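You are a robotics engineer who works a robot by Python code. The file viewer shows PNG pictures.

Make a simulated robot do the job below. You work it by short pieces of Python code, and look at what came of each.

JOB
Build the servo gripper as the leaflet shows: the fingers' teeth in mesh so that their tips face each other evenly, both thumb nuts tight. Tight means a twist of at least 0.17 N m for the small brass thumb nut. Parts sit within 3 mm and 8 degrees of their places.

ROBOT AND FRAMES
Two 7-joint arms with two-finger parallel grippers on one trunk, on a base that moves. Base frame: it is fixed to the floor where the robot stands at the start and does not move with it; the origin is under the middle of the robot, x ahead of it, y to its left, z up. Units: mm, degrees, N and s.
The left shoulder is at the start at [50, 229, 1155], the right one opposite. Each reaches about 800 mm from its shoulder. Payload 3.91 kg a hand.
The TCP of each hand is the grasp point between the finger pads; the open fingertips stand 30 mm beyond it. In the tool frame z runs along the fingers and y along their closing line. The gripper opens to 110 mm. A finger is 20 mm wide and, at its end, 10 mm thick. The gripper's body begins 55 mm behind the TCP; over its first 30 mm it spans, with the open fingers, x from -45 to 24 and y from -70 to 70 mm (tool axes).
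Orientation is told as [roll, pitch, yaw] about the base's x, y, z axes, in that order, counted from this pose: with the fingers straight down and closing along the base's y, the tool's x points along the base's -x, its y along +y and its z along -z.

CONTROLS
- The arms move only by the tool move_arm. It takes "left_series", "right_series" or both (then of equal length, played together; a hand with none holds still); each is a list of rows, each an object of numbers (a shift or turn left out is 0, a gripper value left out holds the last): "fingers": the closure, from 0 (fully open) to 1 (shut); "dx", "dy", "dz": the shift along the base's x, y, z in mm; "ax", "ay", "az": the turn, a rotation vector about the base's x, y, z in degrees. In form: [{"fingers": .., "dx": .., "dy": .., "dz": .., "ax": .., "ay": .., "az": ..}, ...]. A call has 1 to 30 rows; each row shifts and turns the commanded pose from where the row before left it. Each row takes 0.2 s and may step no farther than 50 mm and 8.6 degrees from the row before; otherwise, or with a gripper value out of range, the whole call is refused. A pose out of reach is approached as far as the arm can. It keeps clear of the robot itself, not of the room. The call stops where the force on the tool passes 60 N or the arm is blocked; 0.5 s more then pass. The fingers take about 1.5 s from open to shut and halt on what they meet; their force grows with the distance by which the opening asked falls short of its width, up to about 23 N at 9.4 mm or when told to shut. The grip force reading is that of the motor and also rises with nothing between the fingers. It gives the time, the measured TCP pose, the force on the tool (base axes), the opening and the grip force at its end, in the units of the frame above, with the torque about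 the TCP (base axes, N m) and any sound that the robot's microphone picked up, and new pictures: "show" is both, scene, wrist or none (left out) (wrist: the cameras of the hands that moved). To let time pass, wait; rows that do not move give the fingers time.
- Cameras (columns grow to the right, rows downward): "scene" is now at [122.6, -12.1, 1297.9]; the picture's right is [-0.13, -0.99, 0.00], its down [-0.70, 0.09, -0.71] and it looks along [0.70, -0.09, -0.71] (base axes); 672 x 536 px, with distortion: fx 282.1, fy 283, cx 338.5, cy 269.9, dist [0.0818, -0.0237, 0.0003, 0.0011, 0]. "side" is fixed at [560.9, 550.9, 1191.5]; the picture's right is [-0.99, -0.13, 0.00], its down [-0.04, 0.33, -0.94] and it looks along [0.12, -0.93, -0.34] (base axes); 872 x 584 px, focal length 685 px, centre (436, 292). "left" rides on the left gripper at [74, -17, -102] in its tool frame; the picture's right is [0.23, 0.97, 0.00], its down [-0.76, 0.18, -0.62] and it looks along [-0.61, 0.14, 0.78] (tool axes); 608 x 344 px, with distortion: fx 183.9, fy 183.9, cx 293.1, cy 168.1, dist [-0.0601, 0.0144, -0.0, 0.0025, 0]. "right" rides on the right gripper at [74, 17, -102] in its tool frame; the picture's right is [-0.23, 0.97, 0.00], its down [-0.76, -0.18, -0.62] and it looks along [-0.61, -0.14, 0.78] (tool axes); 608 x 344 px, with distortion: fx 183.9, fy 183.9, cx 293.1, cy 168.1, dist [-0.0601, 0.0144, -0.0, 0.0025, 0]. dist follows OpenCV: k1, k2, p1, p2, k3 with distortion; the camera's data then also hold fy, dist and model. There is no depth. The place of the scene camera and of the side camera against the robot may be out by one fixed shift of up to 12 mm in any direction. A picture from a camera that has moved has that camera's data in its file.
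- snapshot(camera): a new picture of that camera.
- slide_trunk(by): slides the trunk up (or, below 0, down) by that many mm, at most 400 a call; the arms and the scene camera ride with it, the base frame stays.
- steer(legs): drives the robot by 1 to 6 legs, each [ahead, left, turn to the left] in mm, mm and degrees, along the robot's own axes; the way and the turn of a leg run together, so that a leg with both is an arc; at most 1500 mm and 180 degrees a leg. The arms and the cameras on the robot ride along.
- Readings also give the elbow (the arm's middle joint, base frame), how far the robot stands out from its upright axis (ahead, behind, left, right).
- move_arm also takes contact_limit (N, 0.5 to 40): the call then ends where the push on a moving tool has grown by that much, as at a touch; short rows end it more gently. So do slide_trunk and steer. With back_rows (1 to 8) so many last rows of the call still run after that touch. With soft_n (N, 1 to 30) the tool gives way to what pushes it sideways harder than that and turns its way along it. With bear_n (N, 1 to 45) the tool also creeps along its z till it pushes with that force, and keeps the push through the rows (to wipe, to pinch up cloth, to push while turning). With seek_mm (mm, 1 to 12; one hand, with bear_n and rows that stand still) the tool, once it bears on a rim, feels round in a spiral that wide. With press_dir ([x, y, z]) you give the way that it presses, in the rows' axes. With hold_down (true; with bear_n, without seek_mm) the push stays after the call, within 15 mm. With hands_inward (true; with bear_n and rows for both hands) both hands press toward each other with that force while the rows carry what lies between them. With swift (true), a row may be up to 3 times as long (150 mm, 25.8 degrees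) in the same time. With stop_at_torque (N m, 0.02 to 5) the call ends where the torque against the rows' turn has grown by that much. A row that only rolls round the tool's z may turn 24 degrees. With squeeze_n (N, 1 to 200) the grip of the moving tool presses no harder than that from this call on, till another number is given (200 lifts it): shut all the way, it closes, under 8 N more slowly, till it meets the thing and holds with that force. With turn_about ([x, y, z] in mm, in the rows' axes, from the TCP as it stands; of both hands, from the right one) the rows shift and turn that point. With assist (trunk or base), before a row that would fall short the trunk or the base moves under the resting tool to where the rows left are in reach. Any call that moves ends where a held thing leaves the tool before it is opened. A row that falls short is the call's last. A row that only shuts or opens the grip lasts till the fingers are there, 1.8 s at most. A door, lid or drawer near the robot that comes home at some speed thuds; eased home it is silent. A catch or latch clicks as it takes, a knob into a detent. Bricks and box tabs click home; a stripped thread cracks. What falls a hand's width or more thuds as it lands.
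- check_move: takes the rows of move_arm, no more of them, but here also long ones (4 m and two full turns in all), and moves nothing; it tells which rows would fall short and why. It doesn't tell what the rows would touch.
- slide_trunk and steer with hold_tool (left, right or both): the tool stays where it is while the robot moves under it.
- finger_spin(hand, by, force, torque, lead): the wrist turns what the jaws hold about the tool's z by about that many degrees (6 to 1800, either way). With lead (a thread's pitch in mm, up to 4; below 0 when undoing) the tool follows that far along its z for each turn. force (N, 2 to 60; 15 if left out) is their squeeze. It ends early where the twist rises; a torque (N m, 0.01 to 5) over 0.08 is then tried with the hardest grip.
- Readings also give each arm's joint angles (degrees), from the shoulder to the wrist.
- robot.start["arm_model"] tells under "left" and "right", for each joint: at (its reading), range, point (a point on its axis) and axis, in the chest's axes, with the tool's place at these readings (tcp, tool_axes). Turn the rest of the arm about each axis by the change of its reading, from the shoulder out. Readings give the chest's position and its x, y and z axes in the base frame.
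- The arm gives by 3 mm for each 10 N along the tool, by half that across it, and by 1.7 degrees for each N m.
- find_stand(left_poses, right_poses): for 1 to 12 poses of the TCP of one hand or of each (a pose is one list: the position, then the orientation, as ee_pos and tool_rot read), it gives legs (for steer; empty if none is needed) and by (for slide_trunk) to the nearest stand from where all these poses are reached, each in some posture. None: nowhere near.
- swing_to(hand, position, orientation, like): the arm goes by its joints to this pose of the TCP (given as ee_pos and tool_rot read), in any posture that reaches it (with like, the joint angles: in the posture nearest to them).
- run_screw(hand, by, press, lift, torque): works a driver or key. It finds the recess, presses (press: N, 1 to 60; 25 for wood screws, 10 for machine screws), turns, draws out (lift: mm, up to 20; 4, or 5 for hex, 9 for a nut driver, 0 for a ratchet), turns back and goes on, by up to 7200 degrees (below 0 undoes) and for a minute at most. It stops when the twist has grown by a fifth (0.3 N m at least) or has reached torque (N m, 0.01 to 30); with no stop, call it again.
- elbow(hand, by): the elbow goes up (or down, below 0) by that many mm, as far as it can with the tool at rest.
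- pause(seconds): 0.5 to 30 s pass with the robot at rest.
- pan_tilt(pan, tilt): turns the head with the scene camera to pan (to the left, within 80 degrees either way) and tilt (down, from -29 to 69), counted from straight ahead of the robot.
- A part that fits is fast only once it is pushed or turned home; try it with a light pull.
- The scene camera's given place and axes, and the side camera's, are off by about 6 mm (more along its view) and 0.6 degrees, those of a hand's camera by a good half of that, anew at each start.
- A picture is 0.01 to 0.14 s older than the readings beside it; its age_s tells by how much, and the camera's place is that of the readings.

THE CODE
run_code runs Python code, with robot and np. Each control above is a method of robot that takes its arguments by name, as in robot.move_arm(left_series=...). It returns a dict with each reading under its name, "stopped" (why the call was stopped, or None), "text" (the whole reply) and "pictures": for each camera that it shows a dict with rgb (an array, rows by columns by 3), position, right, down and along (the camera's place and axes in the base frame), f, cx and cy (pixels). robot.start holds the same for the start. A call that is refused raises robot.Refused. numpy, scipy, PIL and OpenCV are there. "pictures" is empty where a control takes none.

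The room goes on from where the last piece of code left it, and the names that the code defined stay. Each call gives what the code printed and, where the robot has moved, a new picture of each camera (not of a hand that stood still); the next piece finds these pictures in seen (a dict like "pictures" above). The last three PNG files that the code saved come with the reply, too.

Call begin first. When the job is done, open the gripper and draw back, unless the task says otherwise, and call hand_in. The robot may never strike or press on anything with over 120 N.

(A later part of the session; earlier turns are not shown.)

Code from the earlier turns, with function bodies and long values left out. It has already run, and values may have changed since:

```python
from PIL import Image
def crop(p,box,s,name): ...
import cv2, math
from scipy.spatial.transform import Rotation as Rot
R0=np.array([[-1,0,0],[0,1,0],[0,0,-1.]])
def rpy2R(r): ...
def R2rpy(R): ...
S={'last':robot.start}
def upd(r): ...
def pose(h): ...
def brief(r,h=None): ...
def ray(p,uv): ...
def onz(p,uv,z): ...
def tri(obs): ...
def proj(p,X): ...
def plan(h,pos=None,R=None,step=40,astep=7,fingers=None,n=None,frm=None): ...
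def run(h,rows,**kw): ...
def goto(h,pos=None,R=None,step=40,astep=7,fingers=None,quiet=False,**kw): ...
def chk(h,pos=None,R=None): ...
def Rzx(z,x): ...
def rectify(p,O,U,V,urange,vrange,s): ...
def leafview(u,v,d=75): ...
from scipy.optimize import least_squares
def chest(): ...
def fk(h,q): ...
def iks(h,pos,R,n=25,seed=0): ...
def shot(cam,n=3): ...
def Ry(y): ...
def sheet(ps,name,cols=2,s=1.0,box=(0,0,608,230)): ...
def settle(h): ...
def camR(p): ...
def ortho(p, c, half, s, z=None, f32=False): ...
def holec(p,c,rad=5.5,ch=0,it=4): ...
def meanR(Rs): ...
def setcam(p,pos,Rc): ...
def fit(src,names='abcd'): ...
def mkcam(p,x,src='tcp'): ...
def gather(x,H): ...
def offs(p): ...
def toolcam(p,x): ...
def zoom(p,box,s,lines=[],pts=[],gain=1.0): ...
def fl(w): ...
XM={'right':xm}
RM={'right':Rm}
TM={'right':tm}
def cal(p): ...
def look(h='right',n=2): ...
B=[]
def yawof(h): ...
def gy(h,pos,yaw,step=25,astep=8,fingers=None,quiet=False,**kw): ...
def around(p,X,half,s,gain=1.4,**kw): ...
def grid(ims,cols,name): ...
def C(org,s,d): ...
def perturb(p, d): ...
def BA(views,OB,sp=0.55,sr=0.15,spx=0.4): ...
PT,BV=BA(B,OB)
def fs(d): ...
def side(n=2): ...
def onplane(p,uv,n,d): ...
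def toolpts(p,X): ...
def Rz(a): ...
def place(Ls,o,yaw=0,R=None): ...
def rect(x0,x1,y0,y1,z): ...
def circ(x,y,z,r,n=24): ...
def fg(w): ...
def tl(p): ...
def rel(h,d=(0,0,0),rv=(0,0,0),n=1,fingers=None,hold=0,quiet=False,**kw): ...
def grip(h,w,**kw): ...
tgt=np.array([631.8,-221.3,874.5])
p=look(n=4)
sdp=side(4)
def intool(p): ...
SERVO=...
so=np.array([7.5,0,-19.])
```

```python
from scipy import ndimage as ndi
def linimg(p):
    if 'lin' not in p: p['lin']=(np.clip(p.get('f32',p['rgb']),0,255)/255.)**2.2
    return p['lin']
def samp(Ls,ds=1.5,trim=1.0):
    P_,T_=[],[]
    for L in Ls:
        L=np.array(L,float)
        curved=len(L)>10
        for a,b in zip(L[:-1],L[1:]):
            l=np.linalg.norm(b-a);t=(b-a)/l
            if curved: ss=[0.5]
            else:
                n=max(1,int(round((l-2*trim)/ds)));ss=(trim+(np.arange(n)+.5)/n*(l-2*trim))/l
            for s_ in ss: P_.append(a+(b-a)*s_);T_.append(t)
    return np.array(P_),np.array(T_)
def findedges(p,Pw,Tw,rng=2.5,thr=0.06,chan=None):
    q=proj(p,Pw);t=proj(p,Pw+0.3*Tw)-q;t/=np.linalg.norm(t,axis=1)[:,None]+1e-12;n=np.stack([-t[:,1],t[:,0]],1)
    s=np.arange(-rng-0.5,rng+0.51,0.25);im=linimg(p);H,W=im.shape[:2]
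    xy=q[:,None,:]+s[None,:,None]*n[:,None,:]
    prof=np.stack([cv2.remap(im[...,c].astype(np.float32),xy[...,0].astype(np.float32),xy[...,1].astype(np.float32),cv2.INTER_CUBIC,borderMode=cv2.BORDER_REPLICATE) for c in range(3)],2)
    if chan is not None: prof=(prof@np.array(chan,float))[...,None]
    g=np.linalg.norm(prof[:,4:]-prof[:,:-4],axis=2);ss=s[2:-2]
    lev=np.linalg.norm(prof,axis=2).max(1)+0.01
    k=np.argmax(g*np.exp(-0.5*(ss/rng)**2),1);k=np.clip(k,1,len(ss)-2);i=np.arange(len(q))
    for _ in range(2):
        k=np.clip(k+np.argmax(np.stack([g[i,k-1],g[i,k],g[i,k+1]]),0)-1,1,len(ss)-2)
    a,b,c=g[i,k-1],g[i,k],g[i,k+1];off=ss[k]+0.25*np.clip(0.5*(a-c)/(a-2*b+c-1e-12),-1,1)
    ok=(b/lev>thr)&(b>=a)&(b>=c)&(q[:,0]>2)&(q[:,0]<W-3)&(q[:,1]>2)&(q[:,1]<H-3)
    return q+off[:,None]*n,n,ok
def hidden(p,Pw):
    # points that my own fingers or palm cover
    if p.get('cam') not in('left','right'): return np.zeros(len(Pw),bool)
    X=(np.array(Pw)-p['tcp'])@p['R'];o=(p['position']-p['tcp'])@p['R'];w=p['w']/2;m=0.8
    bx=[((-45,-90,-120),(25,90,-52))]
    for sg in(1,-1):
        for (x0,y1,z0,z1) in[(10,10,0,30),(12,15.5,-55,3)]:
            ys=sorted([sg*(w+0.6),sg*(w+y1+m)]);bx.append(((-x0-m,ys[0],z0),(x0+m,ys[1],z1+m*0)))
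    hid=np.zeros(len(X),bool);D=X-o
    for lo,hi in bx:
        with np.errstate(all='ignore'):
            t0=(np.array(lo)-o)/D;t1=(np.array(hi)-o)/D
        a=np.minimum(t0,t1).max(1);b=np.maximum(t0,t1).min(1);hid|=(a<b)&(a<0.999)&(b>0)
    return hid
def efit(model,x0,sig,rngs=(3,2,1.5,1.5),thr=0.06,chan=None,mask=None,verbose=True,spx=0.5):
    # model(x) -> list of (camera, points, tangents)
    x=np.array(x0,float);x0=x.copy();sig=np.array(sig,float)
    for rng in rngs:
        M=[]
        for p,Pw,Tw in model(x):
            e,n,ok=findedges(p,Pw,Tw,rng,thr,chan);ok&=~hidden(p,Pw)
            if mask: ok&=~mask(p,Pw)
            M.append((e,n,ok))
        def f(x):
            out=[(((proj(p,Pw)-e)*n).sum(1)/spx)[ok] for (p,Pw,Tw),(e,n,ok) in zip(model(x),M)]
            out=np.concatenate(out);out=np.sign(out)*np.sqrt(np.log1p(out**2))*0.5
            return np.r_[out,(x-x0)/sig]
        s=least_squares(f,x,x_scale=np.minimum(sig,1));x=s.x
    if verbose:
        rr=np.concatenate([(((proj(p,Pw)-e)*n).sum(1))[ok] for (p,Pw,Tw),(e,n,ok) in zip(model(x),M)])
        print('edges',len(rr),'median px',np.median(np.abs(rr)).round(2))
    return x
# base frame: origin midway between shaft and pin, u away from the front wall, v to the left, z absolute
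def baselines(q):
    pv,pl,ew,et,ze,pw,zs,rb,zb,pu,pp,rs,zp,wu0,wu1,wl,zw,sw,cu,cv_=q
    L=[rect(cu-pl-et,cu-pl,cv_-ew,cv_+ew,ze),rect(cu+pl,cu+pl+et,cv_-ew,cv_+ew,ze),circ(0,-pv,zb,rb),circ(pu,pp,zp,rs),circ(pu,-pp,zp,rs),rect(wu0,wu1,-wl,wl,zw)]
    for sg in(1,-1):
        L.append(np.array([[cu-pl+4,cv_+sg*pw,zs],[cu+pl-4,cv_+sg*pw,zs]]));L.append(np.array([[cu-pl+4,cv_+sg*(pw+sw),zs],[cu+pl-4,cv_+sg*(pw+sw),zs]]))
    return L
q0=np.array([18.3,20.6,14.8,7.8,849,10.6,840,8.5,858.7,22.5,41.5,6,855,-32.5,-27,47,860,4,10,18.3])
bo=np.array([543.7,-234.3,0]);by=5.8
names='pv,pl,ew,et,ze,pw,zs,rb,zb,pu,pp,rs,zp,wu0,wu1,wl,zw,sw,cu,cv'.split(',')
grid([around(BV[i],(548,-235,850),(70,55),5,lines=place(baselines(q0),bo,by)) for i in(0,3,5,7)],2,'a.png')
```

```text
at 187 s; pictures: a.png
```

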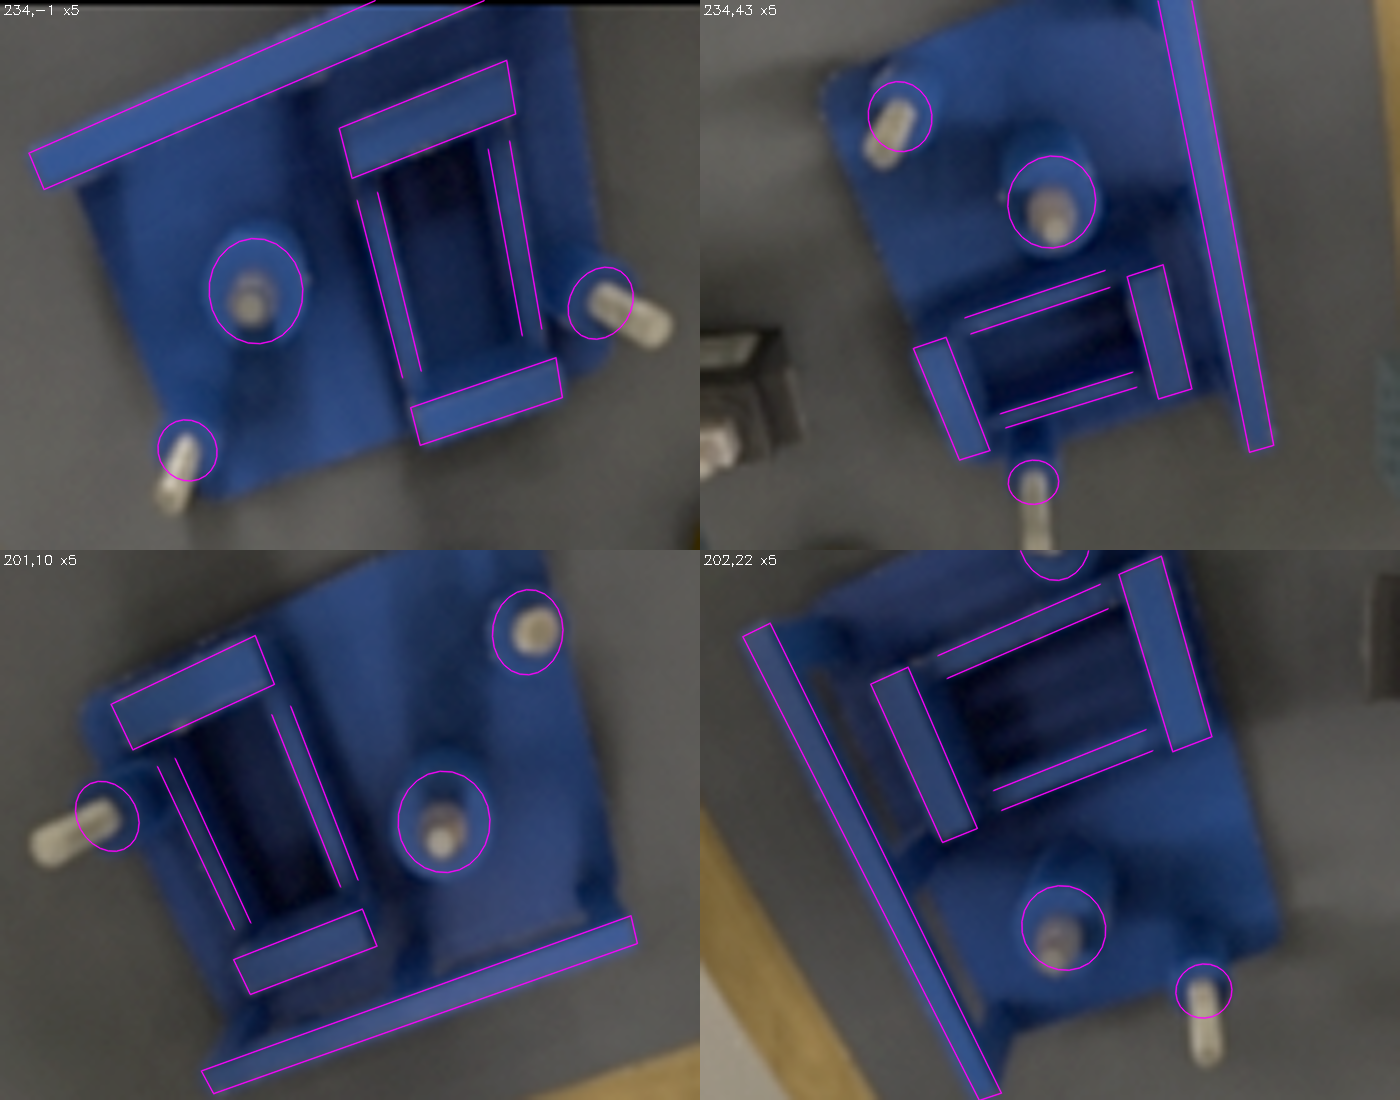

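```python
def sampler(ref,ds=1.5,trim=1.0):
    idx=[];k=0
    for L in ref:
        L=np.array(L,float);curved=len(L)>20
        for j in range(len(L)-1):
            l=np.linalg.norm(L[j+1]-L[j])
            if curved or l<2*trim+0.5: ss=[0.5]
            else:
                n=max(1,int(round((l-2*trim)/ds)));ss=(trim+(np.arange(n)+.5)/n*(l-2*trim))/l
            idx+=[(k+j,s_) for s_ in ss]
        k+=len(L)
    I=np.array([i for i,_ in idx]);Sx=np.array([s_ for _,s_ in idx])[:,None]
    def f(Ls):
        A=np.vstack(Ls);a,b=A[I],A[I+1];t=b-a
        return a+t*Sx,t/np.linalg.norm(t,axis=1)[:,None]
    return f
sb=sampler(baselines(q0),ds=2)
ids=list(BV)
def mb(x):
    Pw,Tw=sb(place(baselines(x[3:23]),(x[0],x[1],0),x[2]))
    return [(perturb(B[i],x[23+6*k:29+6*k]),Pw,Tw) for k,i in enumerate(ids)]
for i in ids: linimg(B[i])
x0=np.r_[bo[:2],by,q0,np.zeros(6*len(ids))]
sig=np.r_[3,3,2,np.full(20,1.5),np.tile([.55,.55,.55,.15,.15,.15],len(ids))]
xb=efit(mb,x0,sig,rngs=(2,1.5,1.2))
print(xb[:3].round(2),dict(zip(names,xb[3:23].round(2))));print(xb[23:].reshape(-1,6).round(2))
qb=xb[3:23];bo=np.r_[xb[:2],0];by=xb[2]
grid([around(mb(xb)[k][0],(548,-235,850),(70,55),5,lines=place(baselines(qb),bo,by)) for k in(0,2,4,6)],2,'a.png')
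```

```text
edges 1932 median px 0.15
[ 543.55 -233.99    5.69] {'pv': np.float64(18.45), 'pl': np.float64(20.92), 'ew': np.float64(14.39), 'et': np.float64(7.49), 'ze': np.float64(849.78), 'pw': np.float64(10.79), 'zs': np.float64(839.53), 'rb': np.float64(9.22), 'zb': np.float64(860.49), 'pu': np.float64(22.46), 'pp': np.float64(41.9), 'rs': np.float64(6.7), 'zp': np.float64(852.86), 'wu0': np.float64(-32.6), 'wu1': np.float64(-27.11), 'wl': np.float64(46.67), 'zw': np.float64(860.8), 'sw': np.float64(3.61), 'cu': np.float64(10.09), 'cv': np.float64(18.37)}
[[ 0.2  -0.21 -0.47 -0.07 -0.05 -0.01]
 [-0.17 -0.05 -0.12 -0.01 -0.   -0.01]
 [-0.03 -0.01  0.26  0.02 -0.    0.  ]
 [ 0.15  0.09  0.22  0.04 -0.02  0.02]
 [-0.01  0.16  0.1   0.02 -0.01 -0.03]
 [-0.36  0.1  -0.13  0.01  0.05  0.02]
 [ 0.22 -0.1   0.02 -0.   -0.01  0.03]]
at 187 s; pictures: a.png
```

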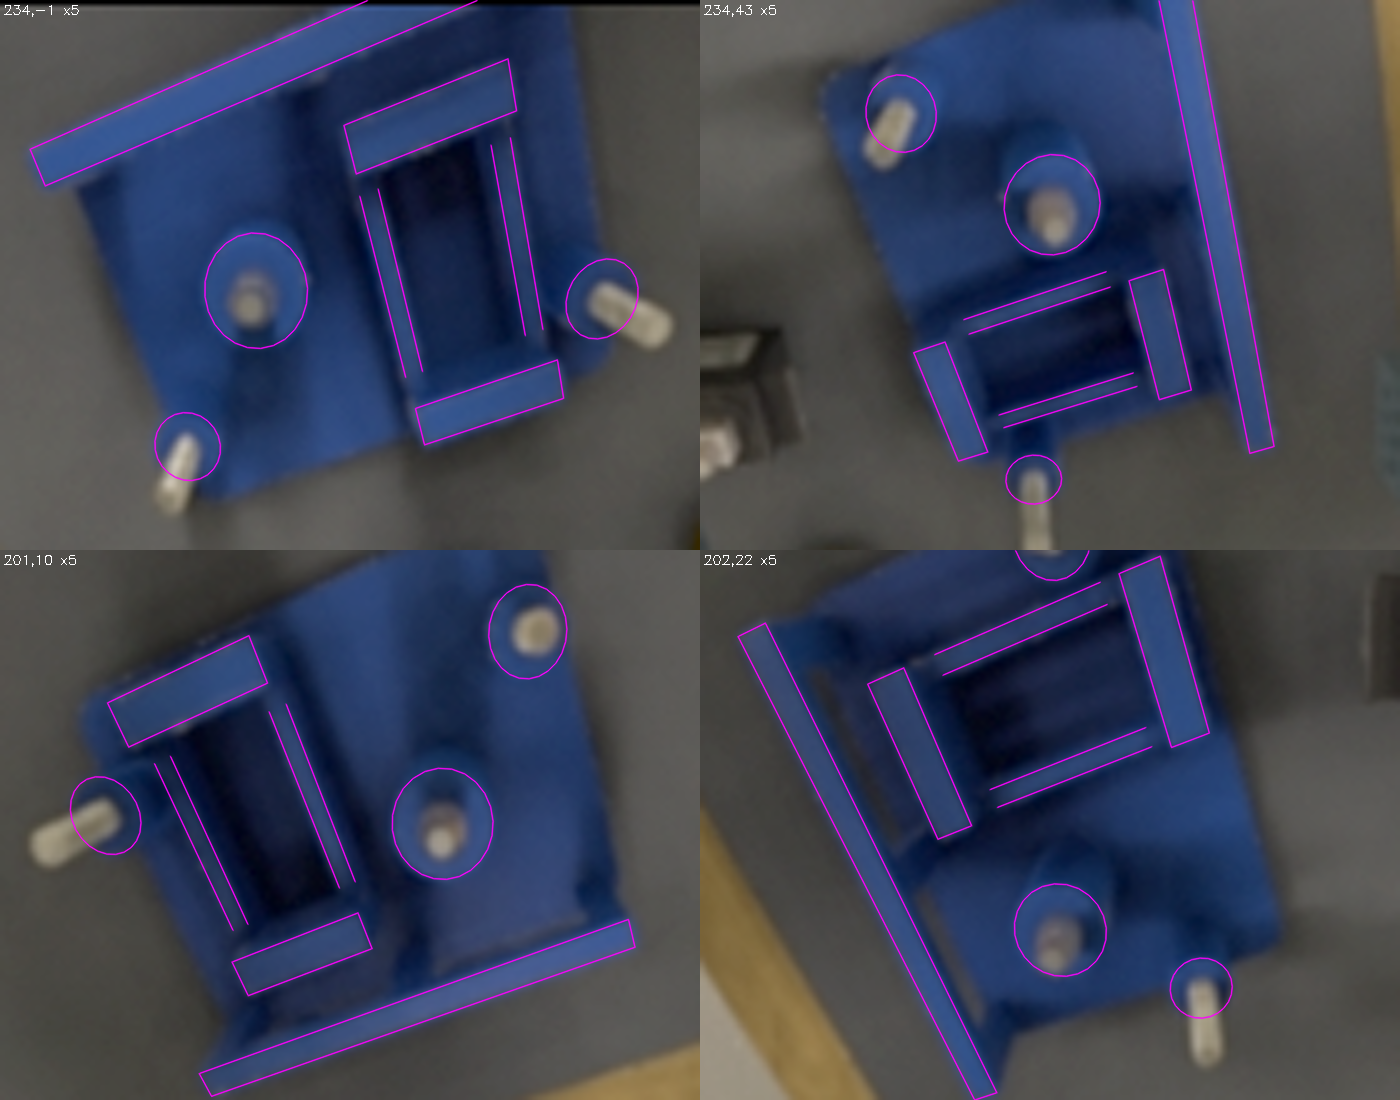

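```python
BASE={'o':bo.copy(),'yaw':by}
BL_=baselines(qb)
Pb,Tb=sb(BL_)
def b2w(X,b=None):
    b=b or BASE;return np.array(X,float)@Rz(b['yaw']).T+b['o']
def w2b(X,b=None):
    b=b or BASE;return (np.array(X,float)-b['o'])@Rz(b['yaw'])
def boxhid(p,Pw,boxes):
    # boxes: (origin, R, lo, hi) that cover what lies behind them
    hid=np.zeros(len(Pw),bool)
    for o_,R_,lo,hi in boxes:
        X=(Pw-o_)@R_;o=(p['position']-o_)@R_;D=X-o
        with np.errstate(all='ignore'):
            t0=(np.array(lo)-o)/D;t1=(np.array(hi)-o)/D
        a=np.minimum(t0,t1).max(1);b=np.maximum(t0,t1).min(1);hid|=(a<b)&(a<0.995)&(b>0)
    return hid
def track(p,boxes=[],PT_=None,rngs=(3,2,1.5,1.2),sxy=3,syaw=1.5,sz=0.7,b=None):
    b=b or BASE;P_,T_=PT_ or (Pb,Tb)
    def m(x):
        R_=Rz(x[3]);return [(p,P_@R_.T+x[:3],T_@R_.T)]
    x=efit(m,np.r_[b['o'][:2],0,b['yaw']],[sxy,sxy,sz,syaw],rngs=rngs,mask=lambda p,Pw:boxhid(p,Pw,boxes))
    return {'o':x[:3],'yaw':x[3]}
def hyaw(p): return R2rpy(p['R'])[2]
def H(p): return p['R']@R0.T
so=np.array([7.3,-0.2,-19.])
def servobox(p): return [(p['tcp']+H(p)@so,H(p),(-28,-11,-9),(28,11,1)),(p['tcp']+H(p)@so,H(p),(-21,-11,-34),(21,11,1))]
t=b2w((10.1-so[0],18.4-so[1],0))
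gy('right',(t[0],t[1],950),by)
gy('right',(t[0],t[1],915),by,step=10,contact_limit=4)
p=look(n=3);b=track(p,servobox(p));print(b)
print('servo middle in base',w2b(p['tcp']+H(p)@so,b).round(2),'yaw off',hyaw(p)-b['yaw'],R2rpy(p['R']))
Image.fromarray(around(p,(548,-228,850),(80,60),7,gain=1.6,lines=place(BL_,b['o'],b['yaw'])+[(L,(0,255,0)) for L in place(SERVO,p['tcp']+H(p)@so,R=H(p))])).save('a.png')
```

```text
right pos [541.2, -213.9, 949.0] rot [0.0, -0.1, 5.3] F [0.1, -0.2, -0.9] T [0.0, 0.02, -0.02] w 19.0 gf 22.1
right pos [548.7, -215.1, 915.2] rot [0.0, -0.1, 5.8] F [0.2, 0.1, -1.1] T [-0.02, 0.0, -0.01] w 19.0 gf 23.2
edges 163 median px 0.31
{'o': array([ 5.45223439e+02, -2.35182818e+02,  2.79951232e-01]), 'yaw': np.float64(5.751221644958433)}
servo middle in base [ 12.51  20.16 895.39] yaw off 0.06806712373227786 [-0.00797863 -0.0742835   5.81928877]
at 190 s; pictures: scene, right, side, a.png
```

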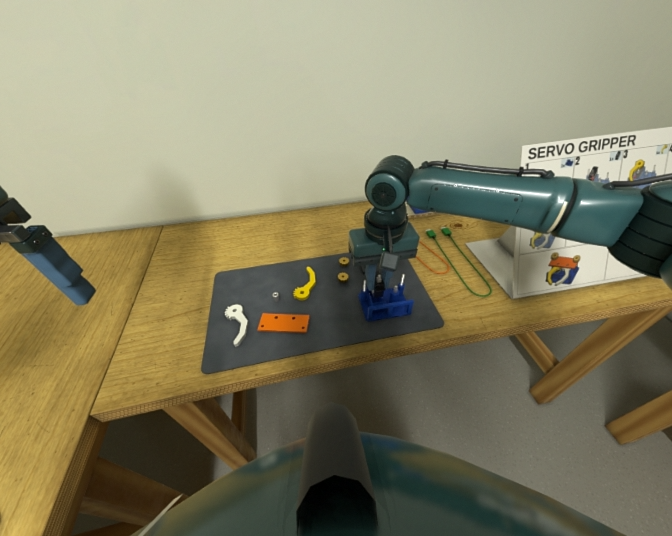

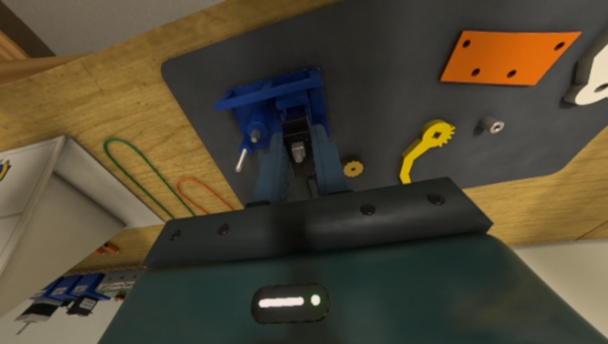

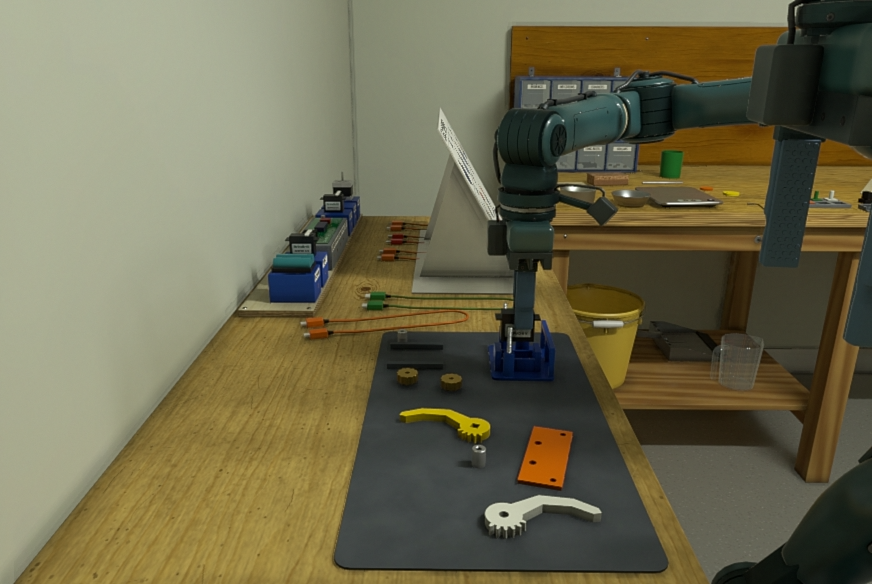

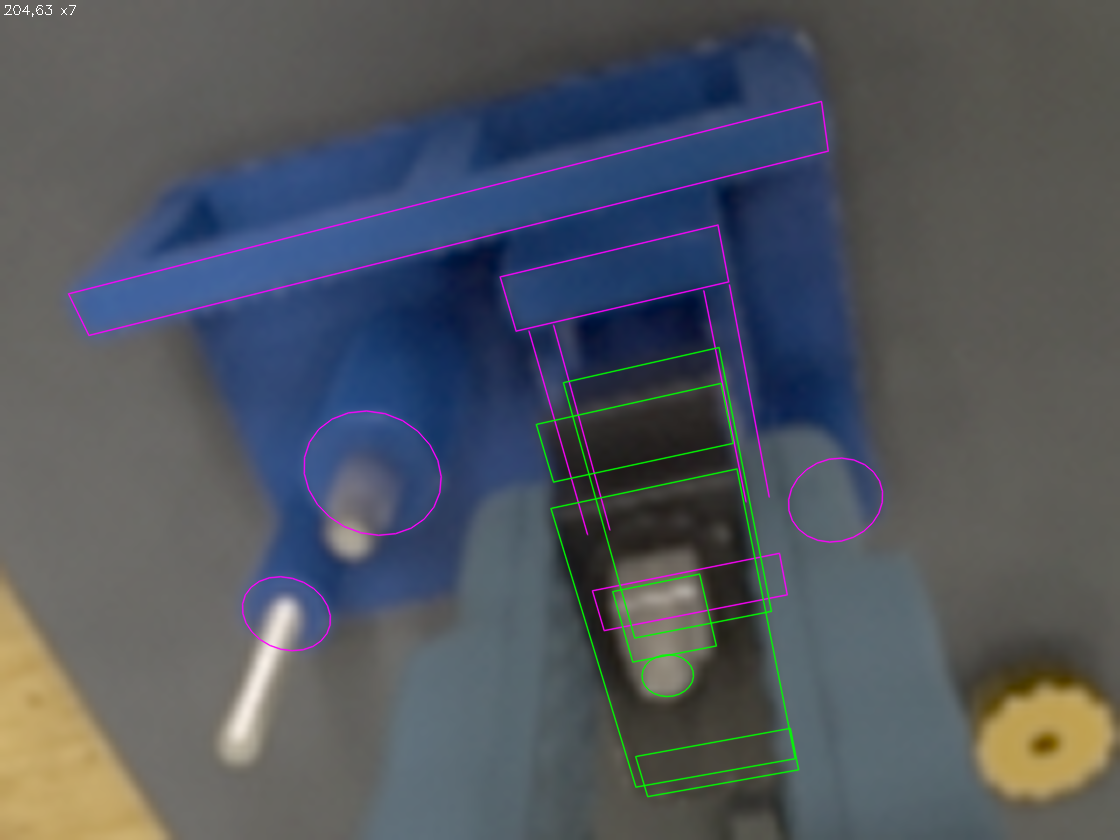

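```python
def align(h,fn,tol=0.45,ztol=1.2,it=7,gain=1.0,ytol=0.4):
    for k in range(it):
        p=look(h,2);d,dy=fn(p)
        print(k,'need',np.round(d,2),round(dy,2),'tcp',p['tcp'].round(1))
        if np.hypot(d[0],d[1])<tol and abs(d[2])<ztol and abs(dy)<ytol: return p,True
        if k==it-1: break
        d=np.array(d)*gain
        rel(h,d,(0,0,dy if abs(dy)>ytol*0.6 else 0),n=max(2,int(np.linalg.norm(d)/3)),quiet=True,contact_limit=4)
    return p,False
def fn(p):
    b=track(p,servobox(p));S['b']=b
    return b2w((10.1,18.4,886.5),b)-(p['tcp']+H(p)@so),b['yaw']-hyaw(p)
p,ok=align('right',fn);b=S['b']
sdp=side(3)
grid([around(p,(548,-222,850),(55,50),7,gain=1.6,lines=place(BL_,b['o'],b['yaw'])+[(L,(0,255,0)) for L in place(SERVO,p['tcp']+H(p)@so,R=H(p))]),around(sdp,(550,-215,855),(55,50),7,gain=1.6)],2,'a.png')
```

```text
edges 164 median px 0.32
0 need [-2.24 -1.93 -8.75] -0.16 tcp [ 548.3 -214.4  914.6]
edges 136 median px 0.23
1 need [ 1.4   0.19 -0.16] -0.04 tcp [ 545.1 -216.9  905.8]
edges 142 median px 0.27
2 need [ 0.33  0.43 -0.23] 0.11 tcp [ 545.3 -216.6  905.9]
edges 152 median px 0.27
3 need [ 0.33  0.26 -0.26] 0.11 tcp [ 545.3 -216.6  905.9]
at 195 s; pictures: scene, right, side, a.png
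```

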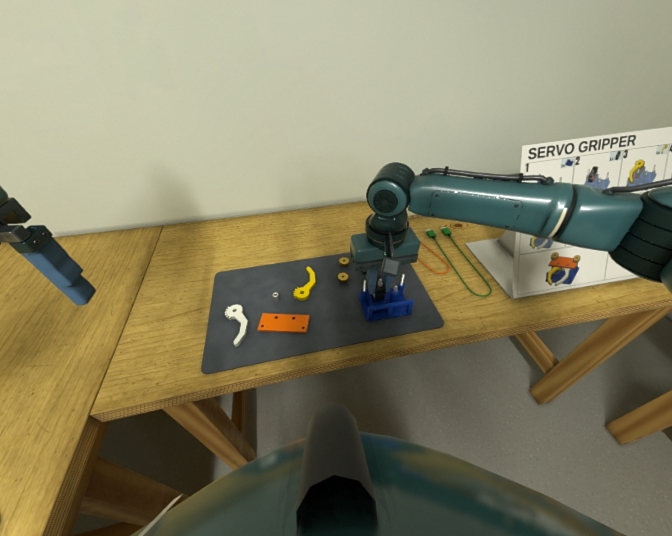

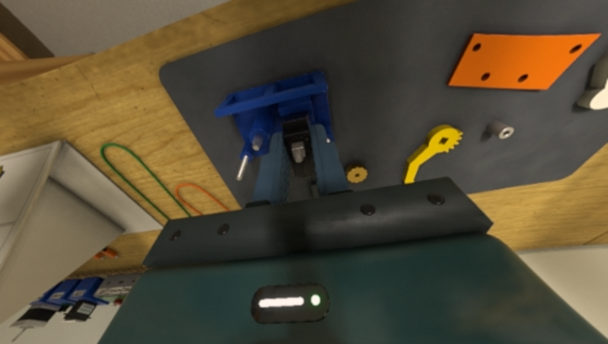

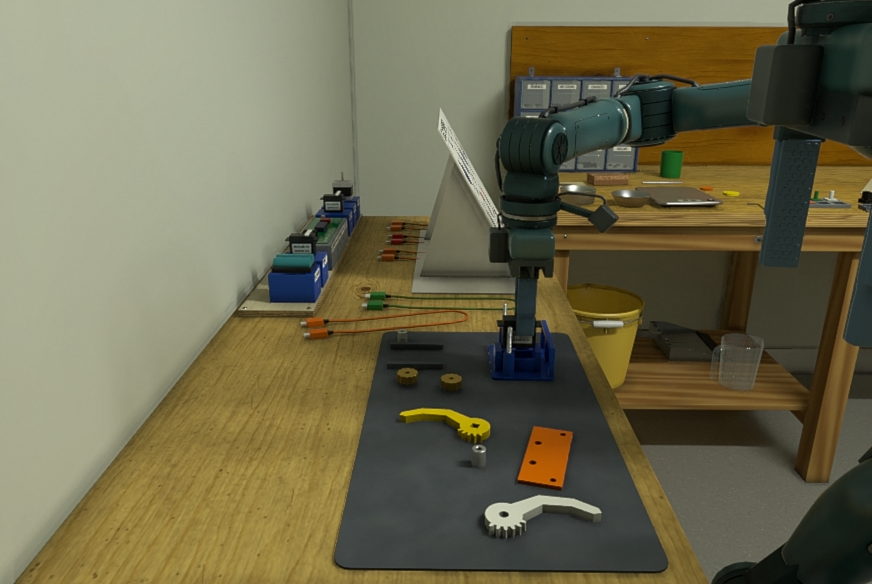

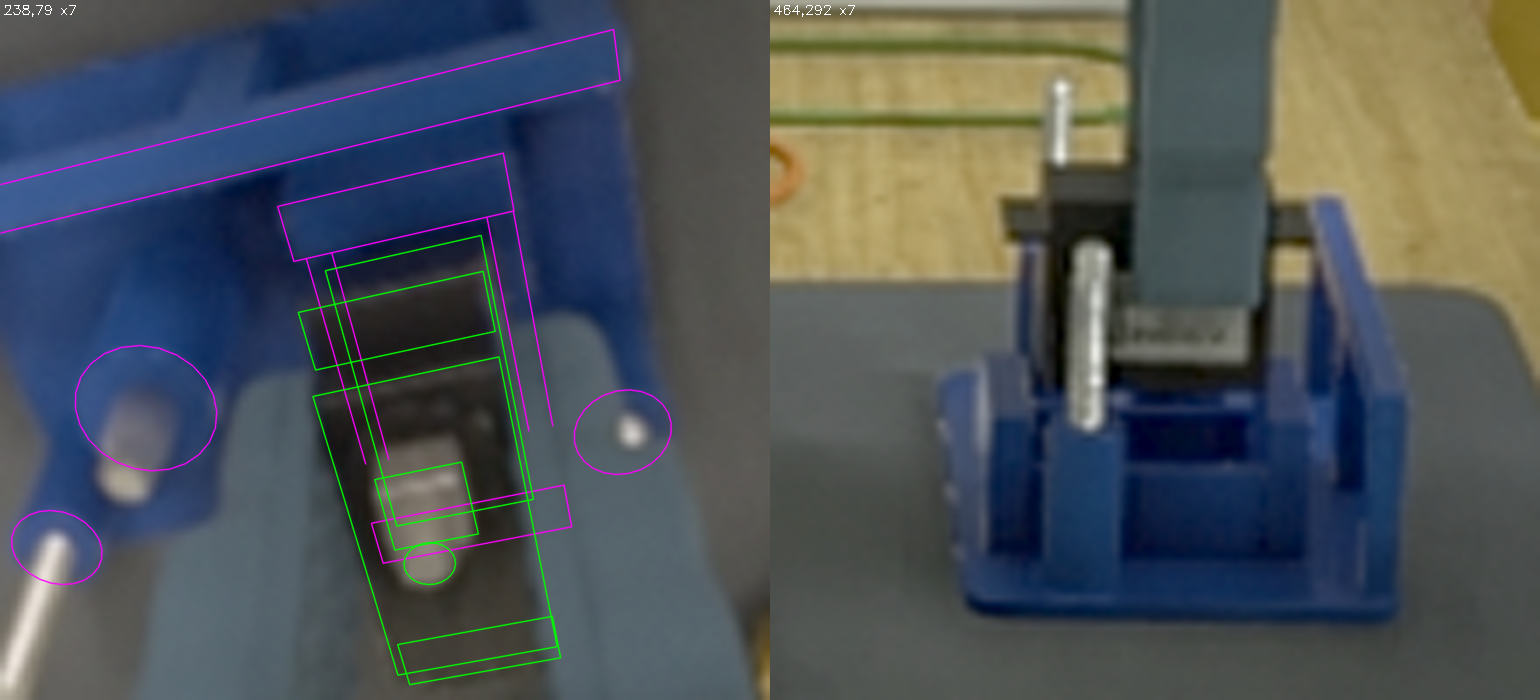

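```python
r=rel('right',(0,0,-10),n=8,contact_limit=3)
p=look();d,dy=fn(p);print(d,dy,p['tcp'])
if not r['stopped']:
    r=rel('right',(d[0]*0.7,d[1]*0.7,-3),n=3,contact_limit=3)
    if not r['stopped']: r=rel('right',(0,0,-20),n=16,contact_limit=4)
    p=look();d,dy=fn(p);print(d,dy,p['tcp'],S['b'])
brief(S['last'],'right')
sdp=side(3)
grid([around(p,(548,-222,850),(55,50),7,gain=1.6),around(sdp,(550,-215,855),(55,50),7,gain=1.6)],2,'a.png')
```

```text
right pos [545.9, -215.0, 896.0] rot [0.0, 0.0, 5.8] F [-0.8, 0.1, 0.4] T [-0.01, 0.03, -0.01] w 19.0 gf 22.8
edges 146 median px 0.3
[-0.53260347 -1.10315695 10.0685659 ] 0.07578934572585361 [ 546.63735582 -214.97554838  895.36864923]
right pos [545.3, -217.2, 891.9] rot [0.0, -0.1, 5.8] F [0.3, -0.4, -1.3] T [0.0, -0.05, 0.04] w 19.0 gf 22.9
right pos [545.8, -217.0, 875.6] rot [0.0, 0.0, 5.8] F [0.0, 0.5, 0.4] T [0.02, 0.02, 0.02] w 19.0 gf 22.7
STOPPED: stopped in row 15 (right hand): the force on the tool changed by as much as was asked; the commanded pose now lies on the row's line, as far along as the tool got
edges 133 median px 0.25
[-0.4605284  -0.24839585 29.69129429] -0.07765574046947155 [ 546.01282499 -217.01169978  876.17738755] {'o': array([ 5.44629177e+02, -2.36045686e+02,  3.70440879e-01]), 'yaw': np.float64(5.734100374752771)}
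right pos [545.8, -217.0, 875.6] rot [0.0, 0.0, 5.8] F [0.2, 0.2, -0.4] T [0.0, 0.02, 0.01] w 19.0 gf 23.1
at 202 s; pictures: scene, right, side, a.png
```

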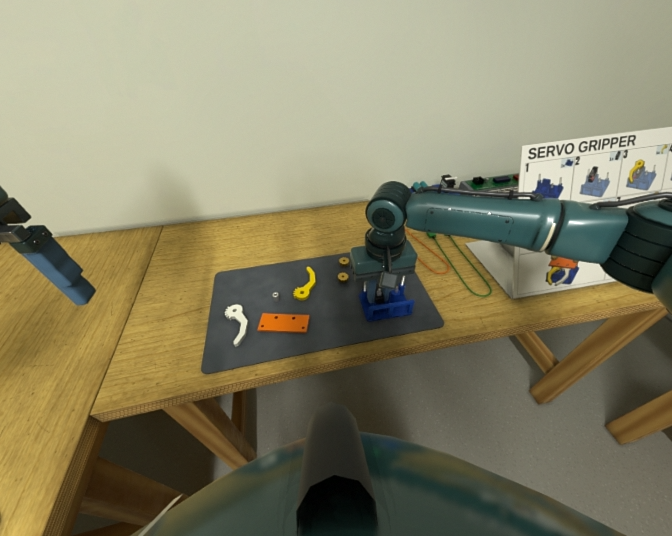

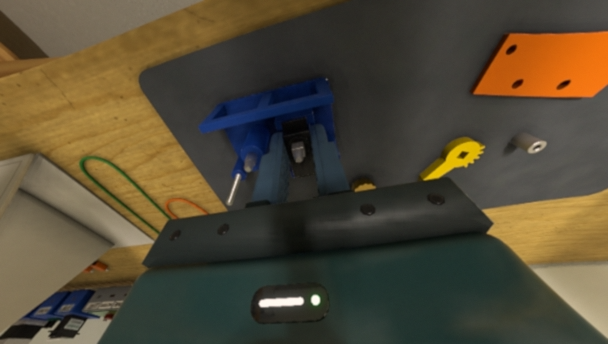

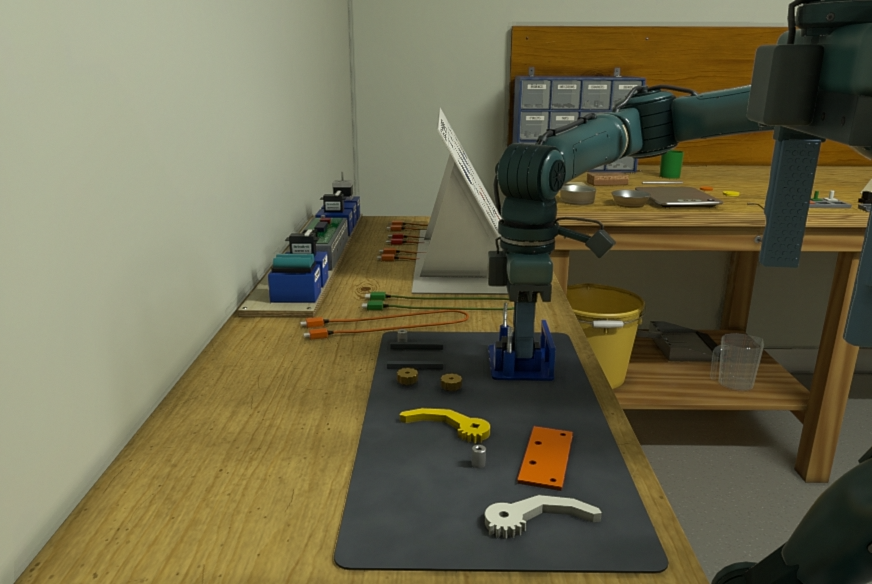

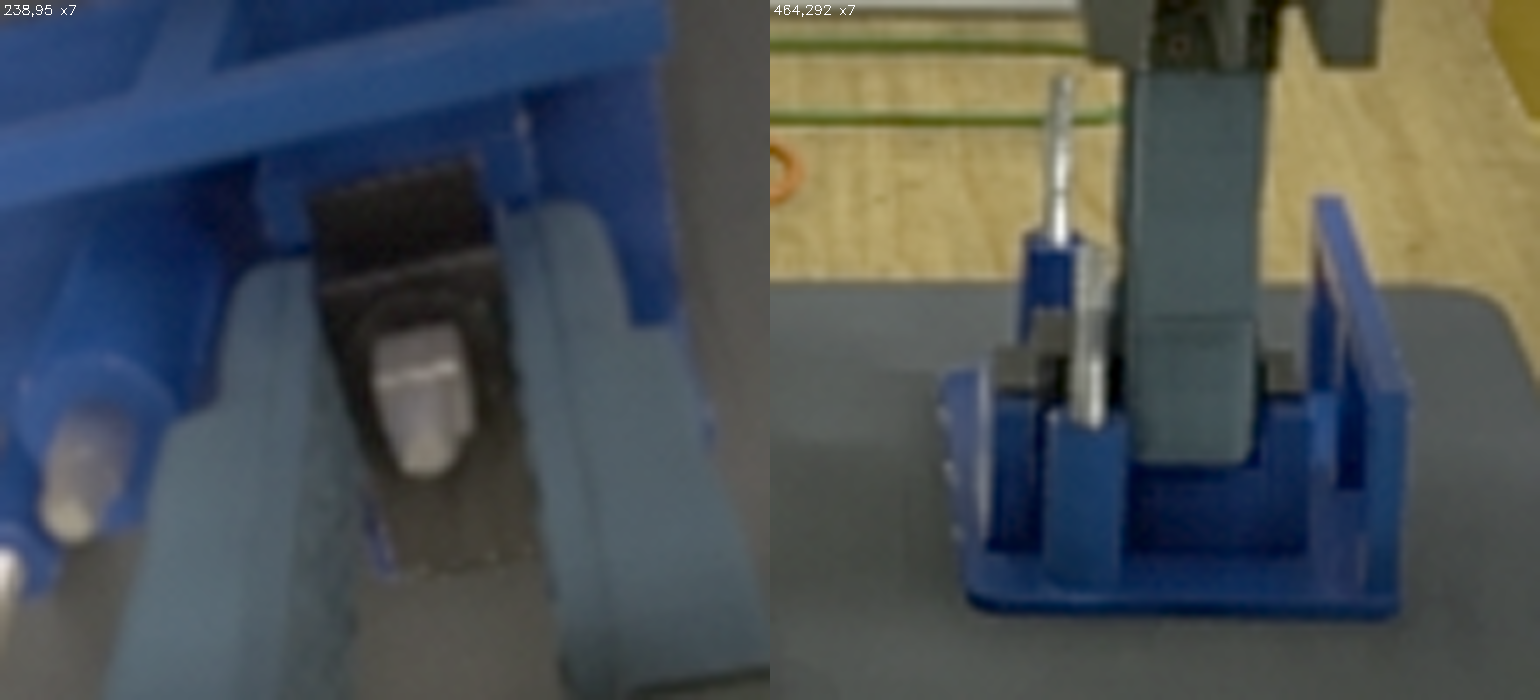

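```python
r=upd(robot.move_arm(right_series=[{}]*6,bear_n=8));print(r['text'])
grip('right',27)
rel('right',(0,0,50),n=8,contact_limit=4)
rel('right',(0,0,20),n=2,fingers=0)
p=look(n=3);b=track(p,[(b2w((10.1,18.4,857)),Rz(by),(-28,-11,-9),(28,11,1))]);print(b)
sdp=side(3)
grid([around(p,(548,-232,850),(55,50),7,gain=1.6,lines=place(SERVO,b2w((10.1,18.4,857.5),b),b['yaw'])),around(sdp,(550,-215,855),(55,50),7,gain=1.6)],2,'a.png')
```

```text
clock: 203.8
left_ee_pos: [398.1, 200.4, 1102.3]
left_tool_rot: [0.0, -0.1, -0.3]
left_contact_force: [0.3, -0.1, -0.3]
left_mean force: [-0.1, 0.01, 0.22]
left_ft_torque: [-0.01, 0.03, 0.01]
left_grip_width: 109.9
left_grip_force: 0.1
left_joint angles: [101.8, 73.5, -75.3, 122.9, -72.3, 109.6, -127.0]
left_elbow: [211.6, 414.6, 1182.7]
right_ee_pos: [545.9, -217.1, 875.5]
right_tool_rot: [0.1, -0.1, 5.8]
right_contact_force: [-1.1, 2.0, 7.4]
right_mean force: [-0.82, 0.32, 6.84]
right_ft_torque: [-0.02, 0.07, 0.02]
right_grip_width: 19.0
right_grip_force: 23.3
right_joint angles: [77.4, 28.8, -89.2, 89.4, 79.0, -84.5, 55.0]
right_elbow: [384.6, -468.8, 1097.1]
right joints allow a turn about the tool's z of: [120.0, -220.0]
trunk travel left (down, up): [-379.0, 124.0]
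robot x, y, heading: [54.1, -108.7, -0.1]
stands out: [532.0, 295.0, 586.0, 422.0]
chest position: [59.9, -106.3, 1159.2]
chest axes: [[1.0, -0.0042, 0.0007], [0.0042, 1.0, -0.0002], [-0.0007, 0.0002, 1.0]]
head pan, tilt: [-5.0, 45.0]
right pos [545.9, -217.0, 875.6] rot [0.0, -0.1, 5.8] F [-0.6, -0.2, 0.2] T [0.03, -0.01, 0.03] w 26.9 gf 0.0
right pos [545.9, -219.5, 923.8] rot [0.0, -0.1, 5.8] F [-0.3, -0.4, -0.3] T [0.01, 0.03, -0.03] w 26.9 gf 0.1
right pos [545.2, -218.3, 942.8] rot [-0.1, -0.1, 5.8] F [0.0, 0.1, 0.2] T [0.01, 0.0, 0.01] w 82.1 gf 0.5
edges 187 median px 0.29
{'o': array([ 5.44400726e+02, -2.36426179e+02,  1.99492347e-01]), 'yaw': np.float64(5.575523099717961)}
at 209 s; pictures: scene, right, side, a.png
```

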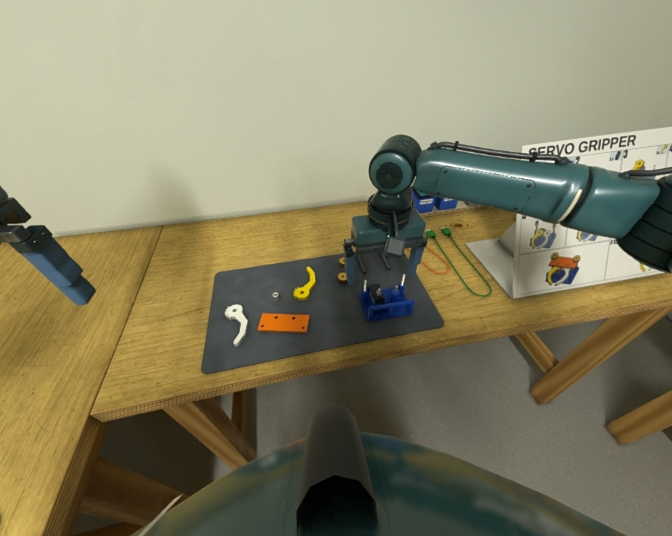

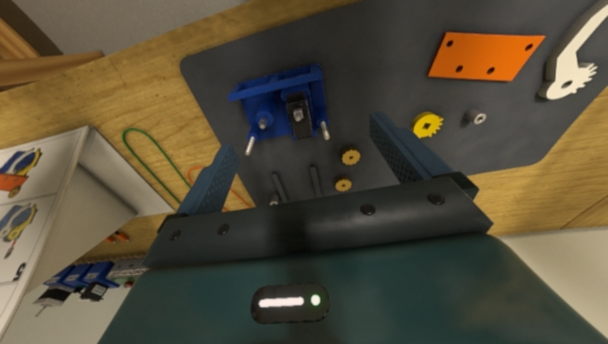

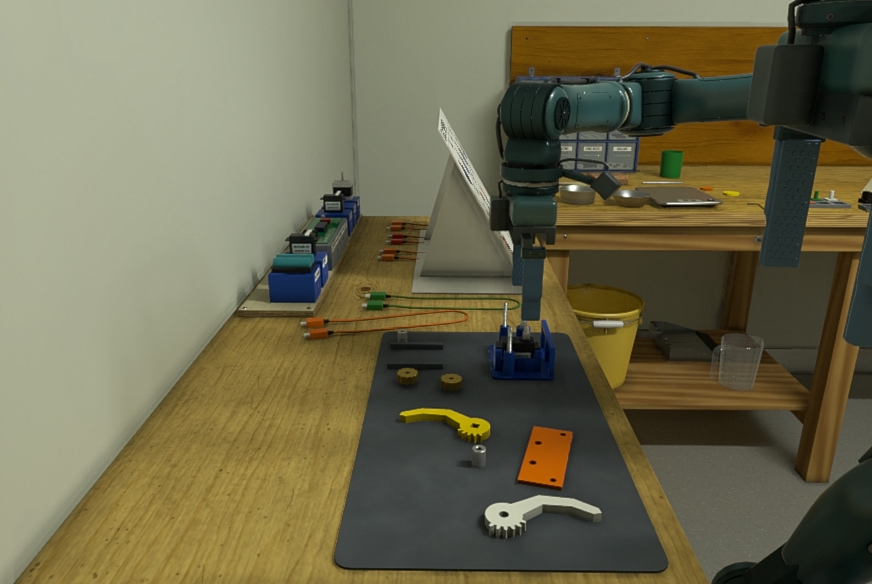

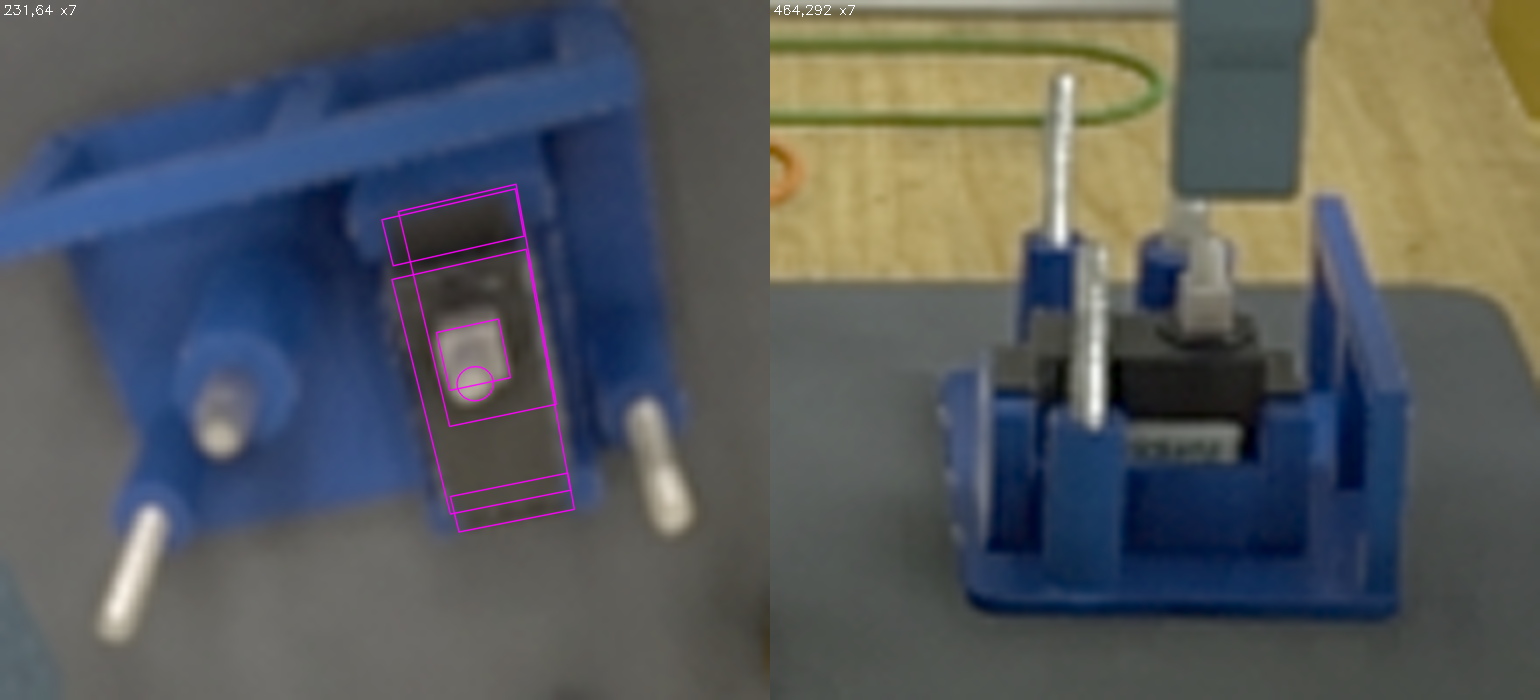

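```python
BASE['o']=np.array([544.0,-235.2,0]);
Yv=[];Wv=[]
gy('right',(600,-100,945),45)
gy('right',(630,-45,885),95);Yv.append(look(n=4))
gy('right',(630,-90,885),-80);Yv.append(look(n=4))
gy('right',(640,-65,885),5);Yv.append(look(n=4))
gy('right',(530,40,900),5)
gy('right',(545,65,885),5);Wv.append(look(n=4))
gy('right',(510,80,885),85);Wv.append(look(n=4))
gy('right',(510,40,885),-85);Wv.append(look(n=4))
grid([ortho(p,(630,-65,830),(62,35),6)[0] for p in Yv],3,'a.png')
grid([ortho(p,(515,78,830),(65,35),6)[0] for p in Wv],3,'b.png')
```

```text
right pos [600.0, -101.4, 943.9] rot [0.0, 0.3, 44.8] F [-0.5, 0.0, -0.4] T [0.0, 0.06, 0.0] w 110.1 gf 0.1
right pos [629.8, -43.1, 883.2] rot [0.0, 0.1, 95.3] F [0.2, 0.2, 0.5] T [-0.06, 0.01, 0.01] w 110.1 gf 0.1
right pos [630.4, -89.5, 889.0] rot [-0.3, -0.1, -79.8] F [-0.1, 0.2, -0.1] T [0.01, -0.02, 0.02] w 110.1 gf 0.0
right pos [638.1, -65.1, 883.7] rot [0.1, 0.1, 5.4] F [0.3, 0.3, -0.8] T [0.0, -0.02, 0.0] w 110.1 gf 0.1
right pos [528.9, 40.9, 898.8] rot [-0.1, 0.0, 5.0] F [0.1, -0.3, 0.6] T [0.0, 0.0, 0.0] w 110.1 gf 0.0
right pos [543.1, 58.4, 886.1] rot [0.0, 0.1, 5.0] F [0.2, 0.4, 0.0] T [0.0, -0.01, 0.0] w 110.1 gf 0.0
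['right hand out of reach, approached as far as the arm can: row 2 (row 2: joint 2 at its end (1 is at the shoulder); short by 8.0 mm and 0.0 degrees)']
right pos [528.4, 67.3, 889.5] rot [0.4, -0.3, 41.2] F [0.3, 0.2, 0.2] T [-0.01, 0.0, 0.03] w 110.1 gf 0.0
['right hand out of reach, approached as far as the arm can: row 6 (row 6: joint 2 at its end (1 is at the shoulder); short by 5.0 mm and 8.0 degrees)']
right pos [512.1, 41.1, 881.4] rot [-0.3, 0.0, -85.0] F [0.3, 0.1, -0.1] T [0.0, -0.03, 0.0] w 110.1 gf 0.0
at 230 s; pictures: scene, right, side, a.png, b.png
```

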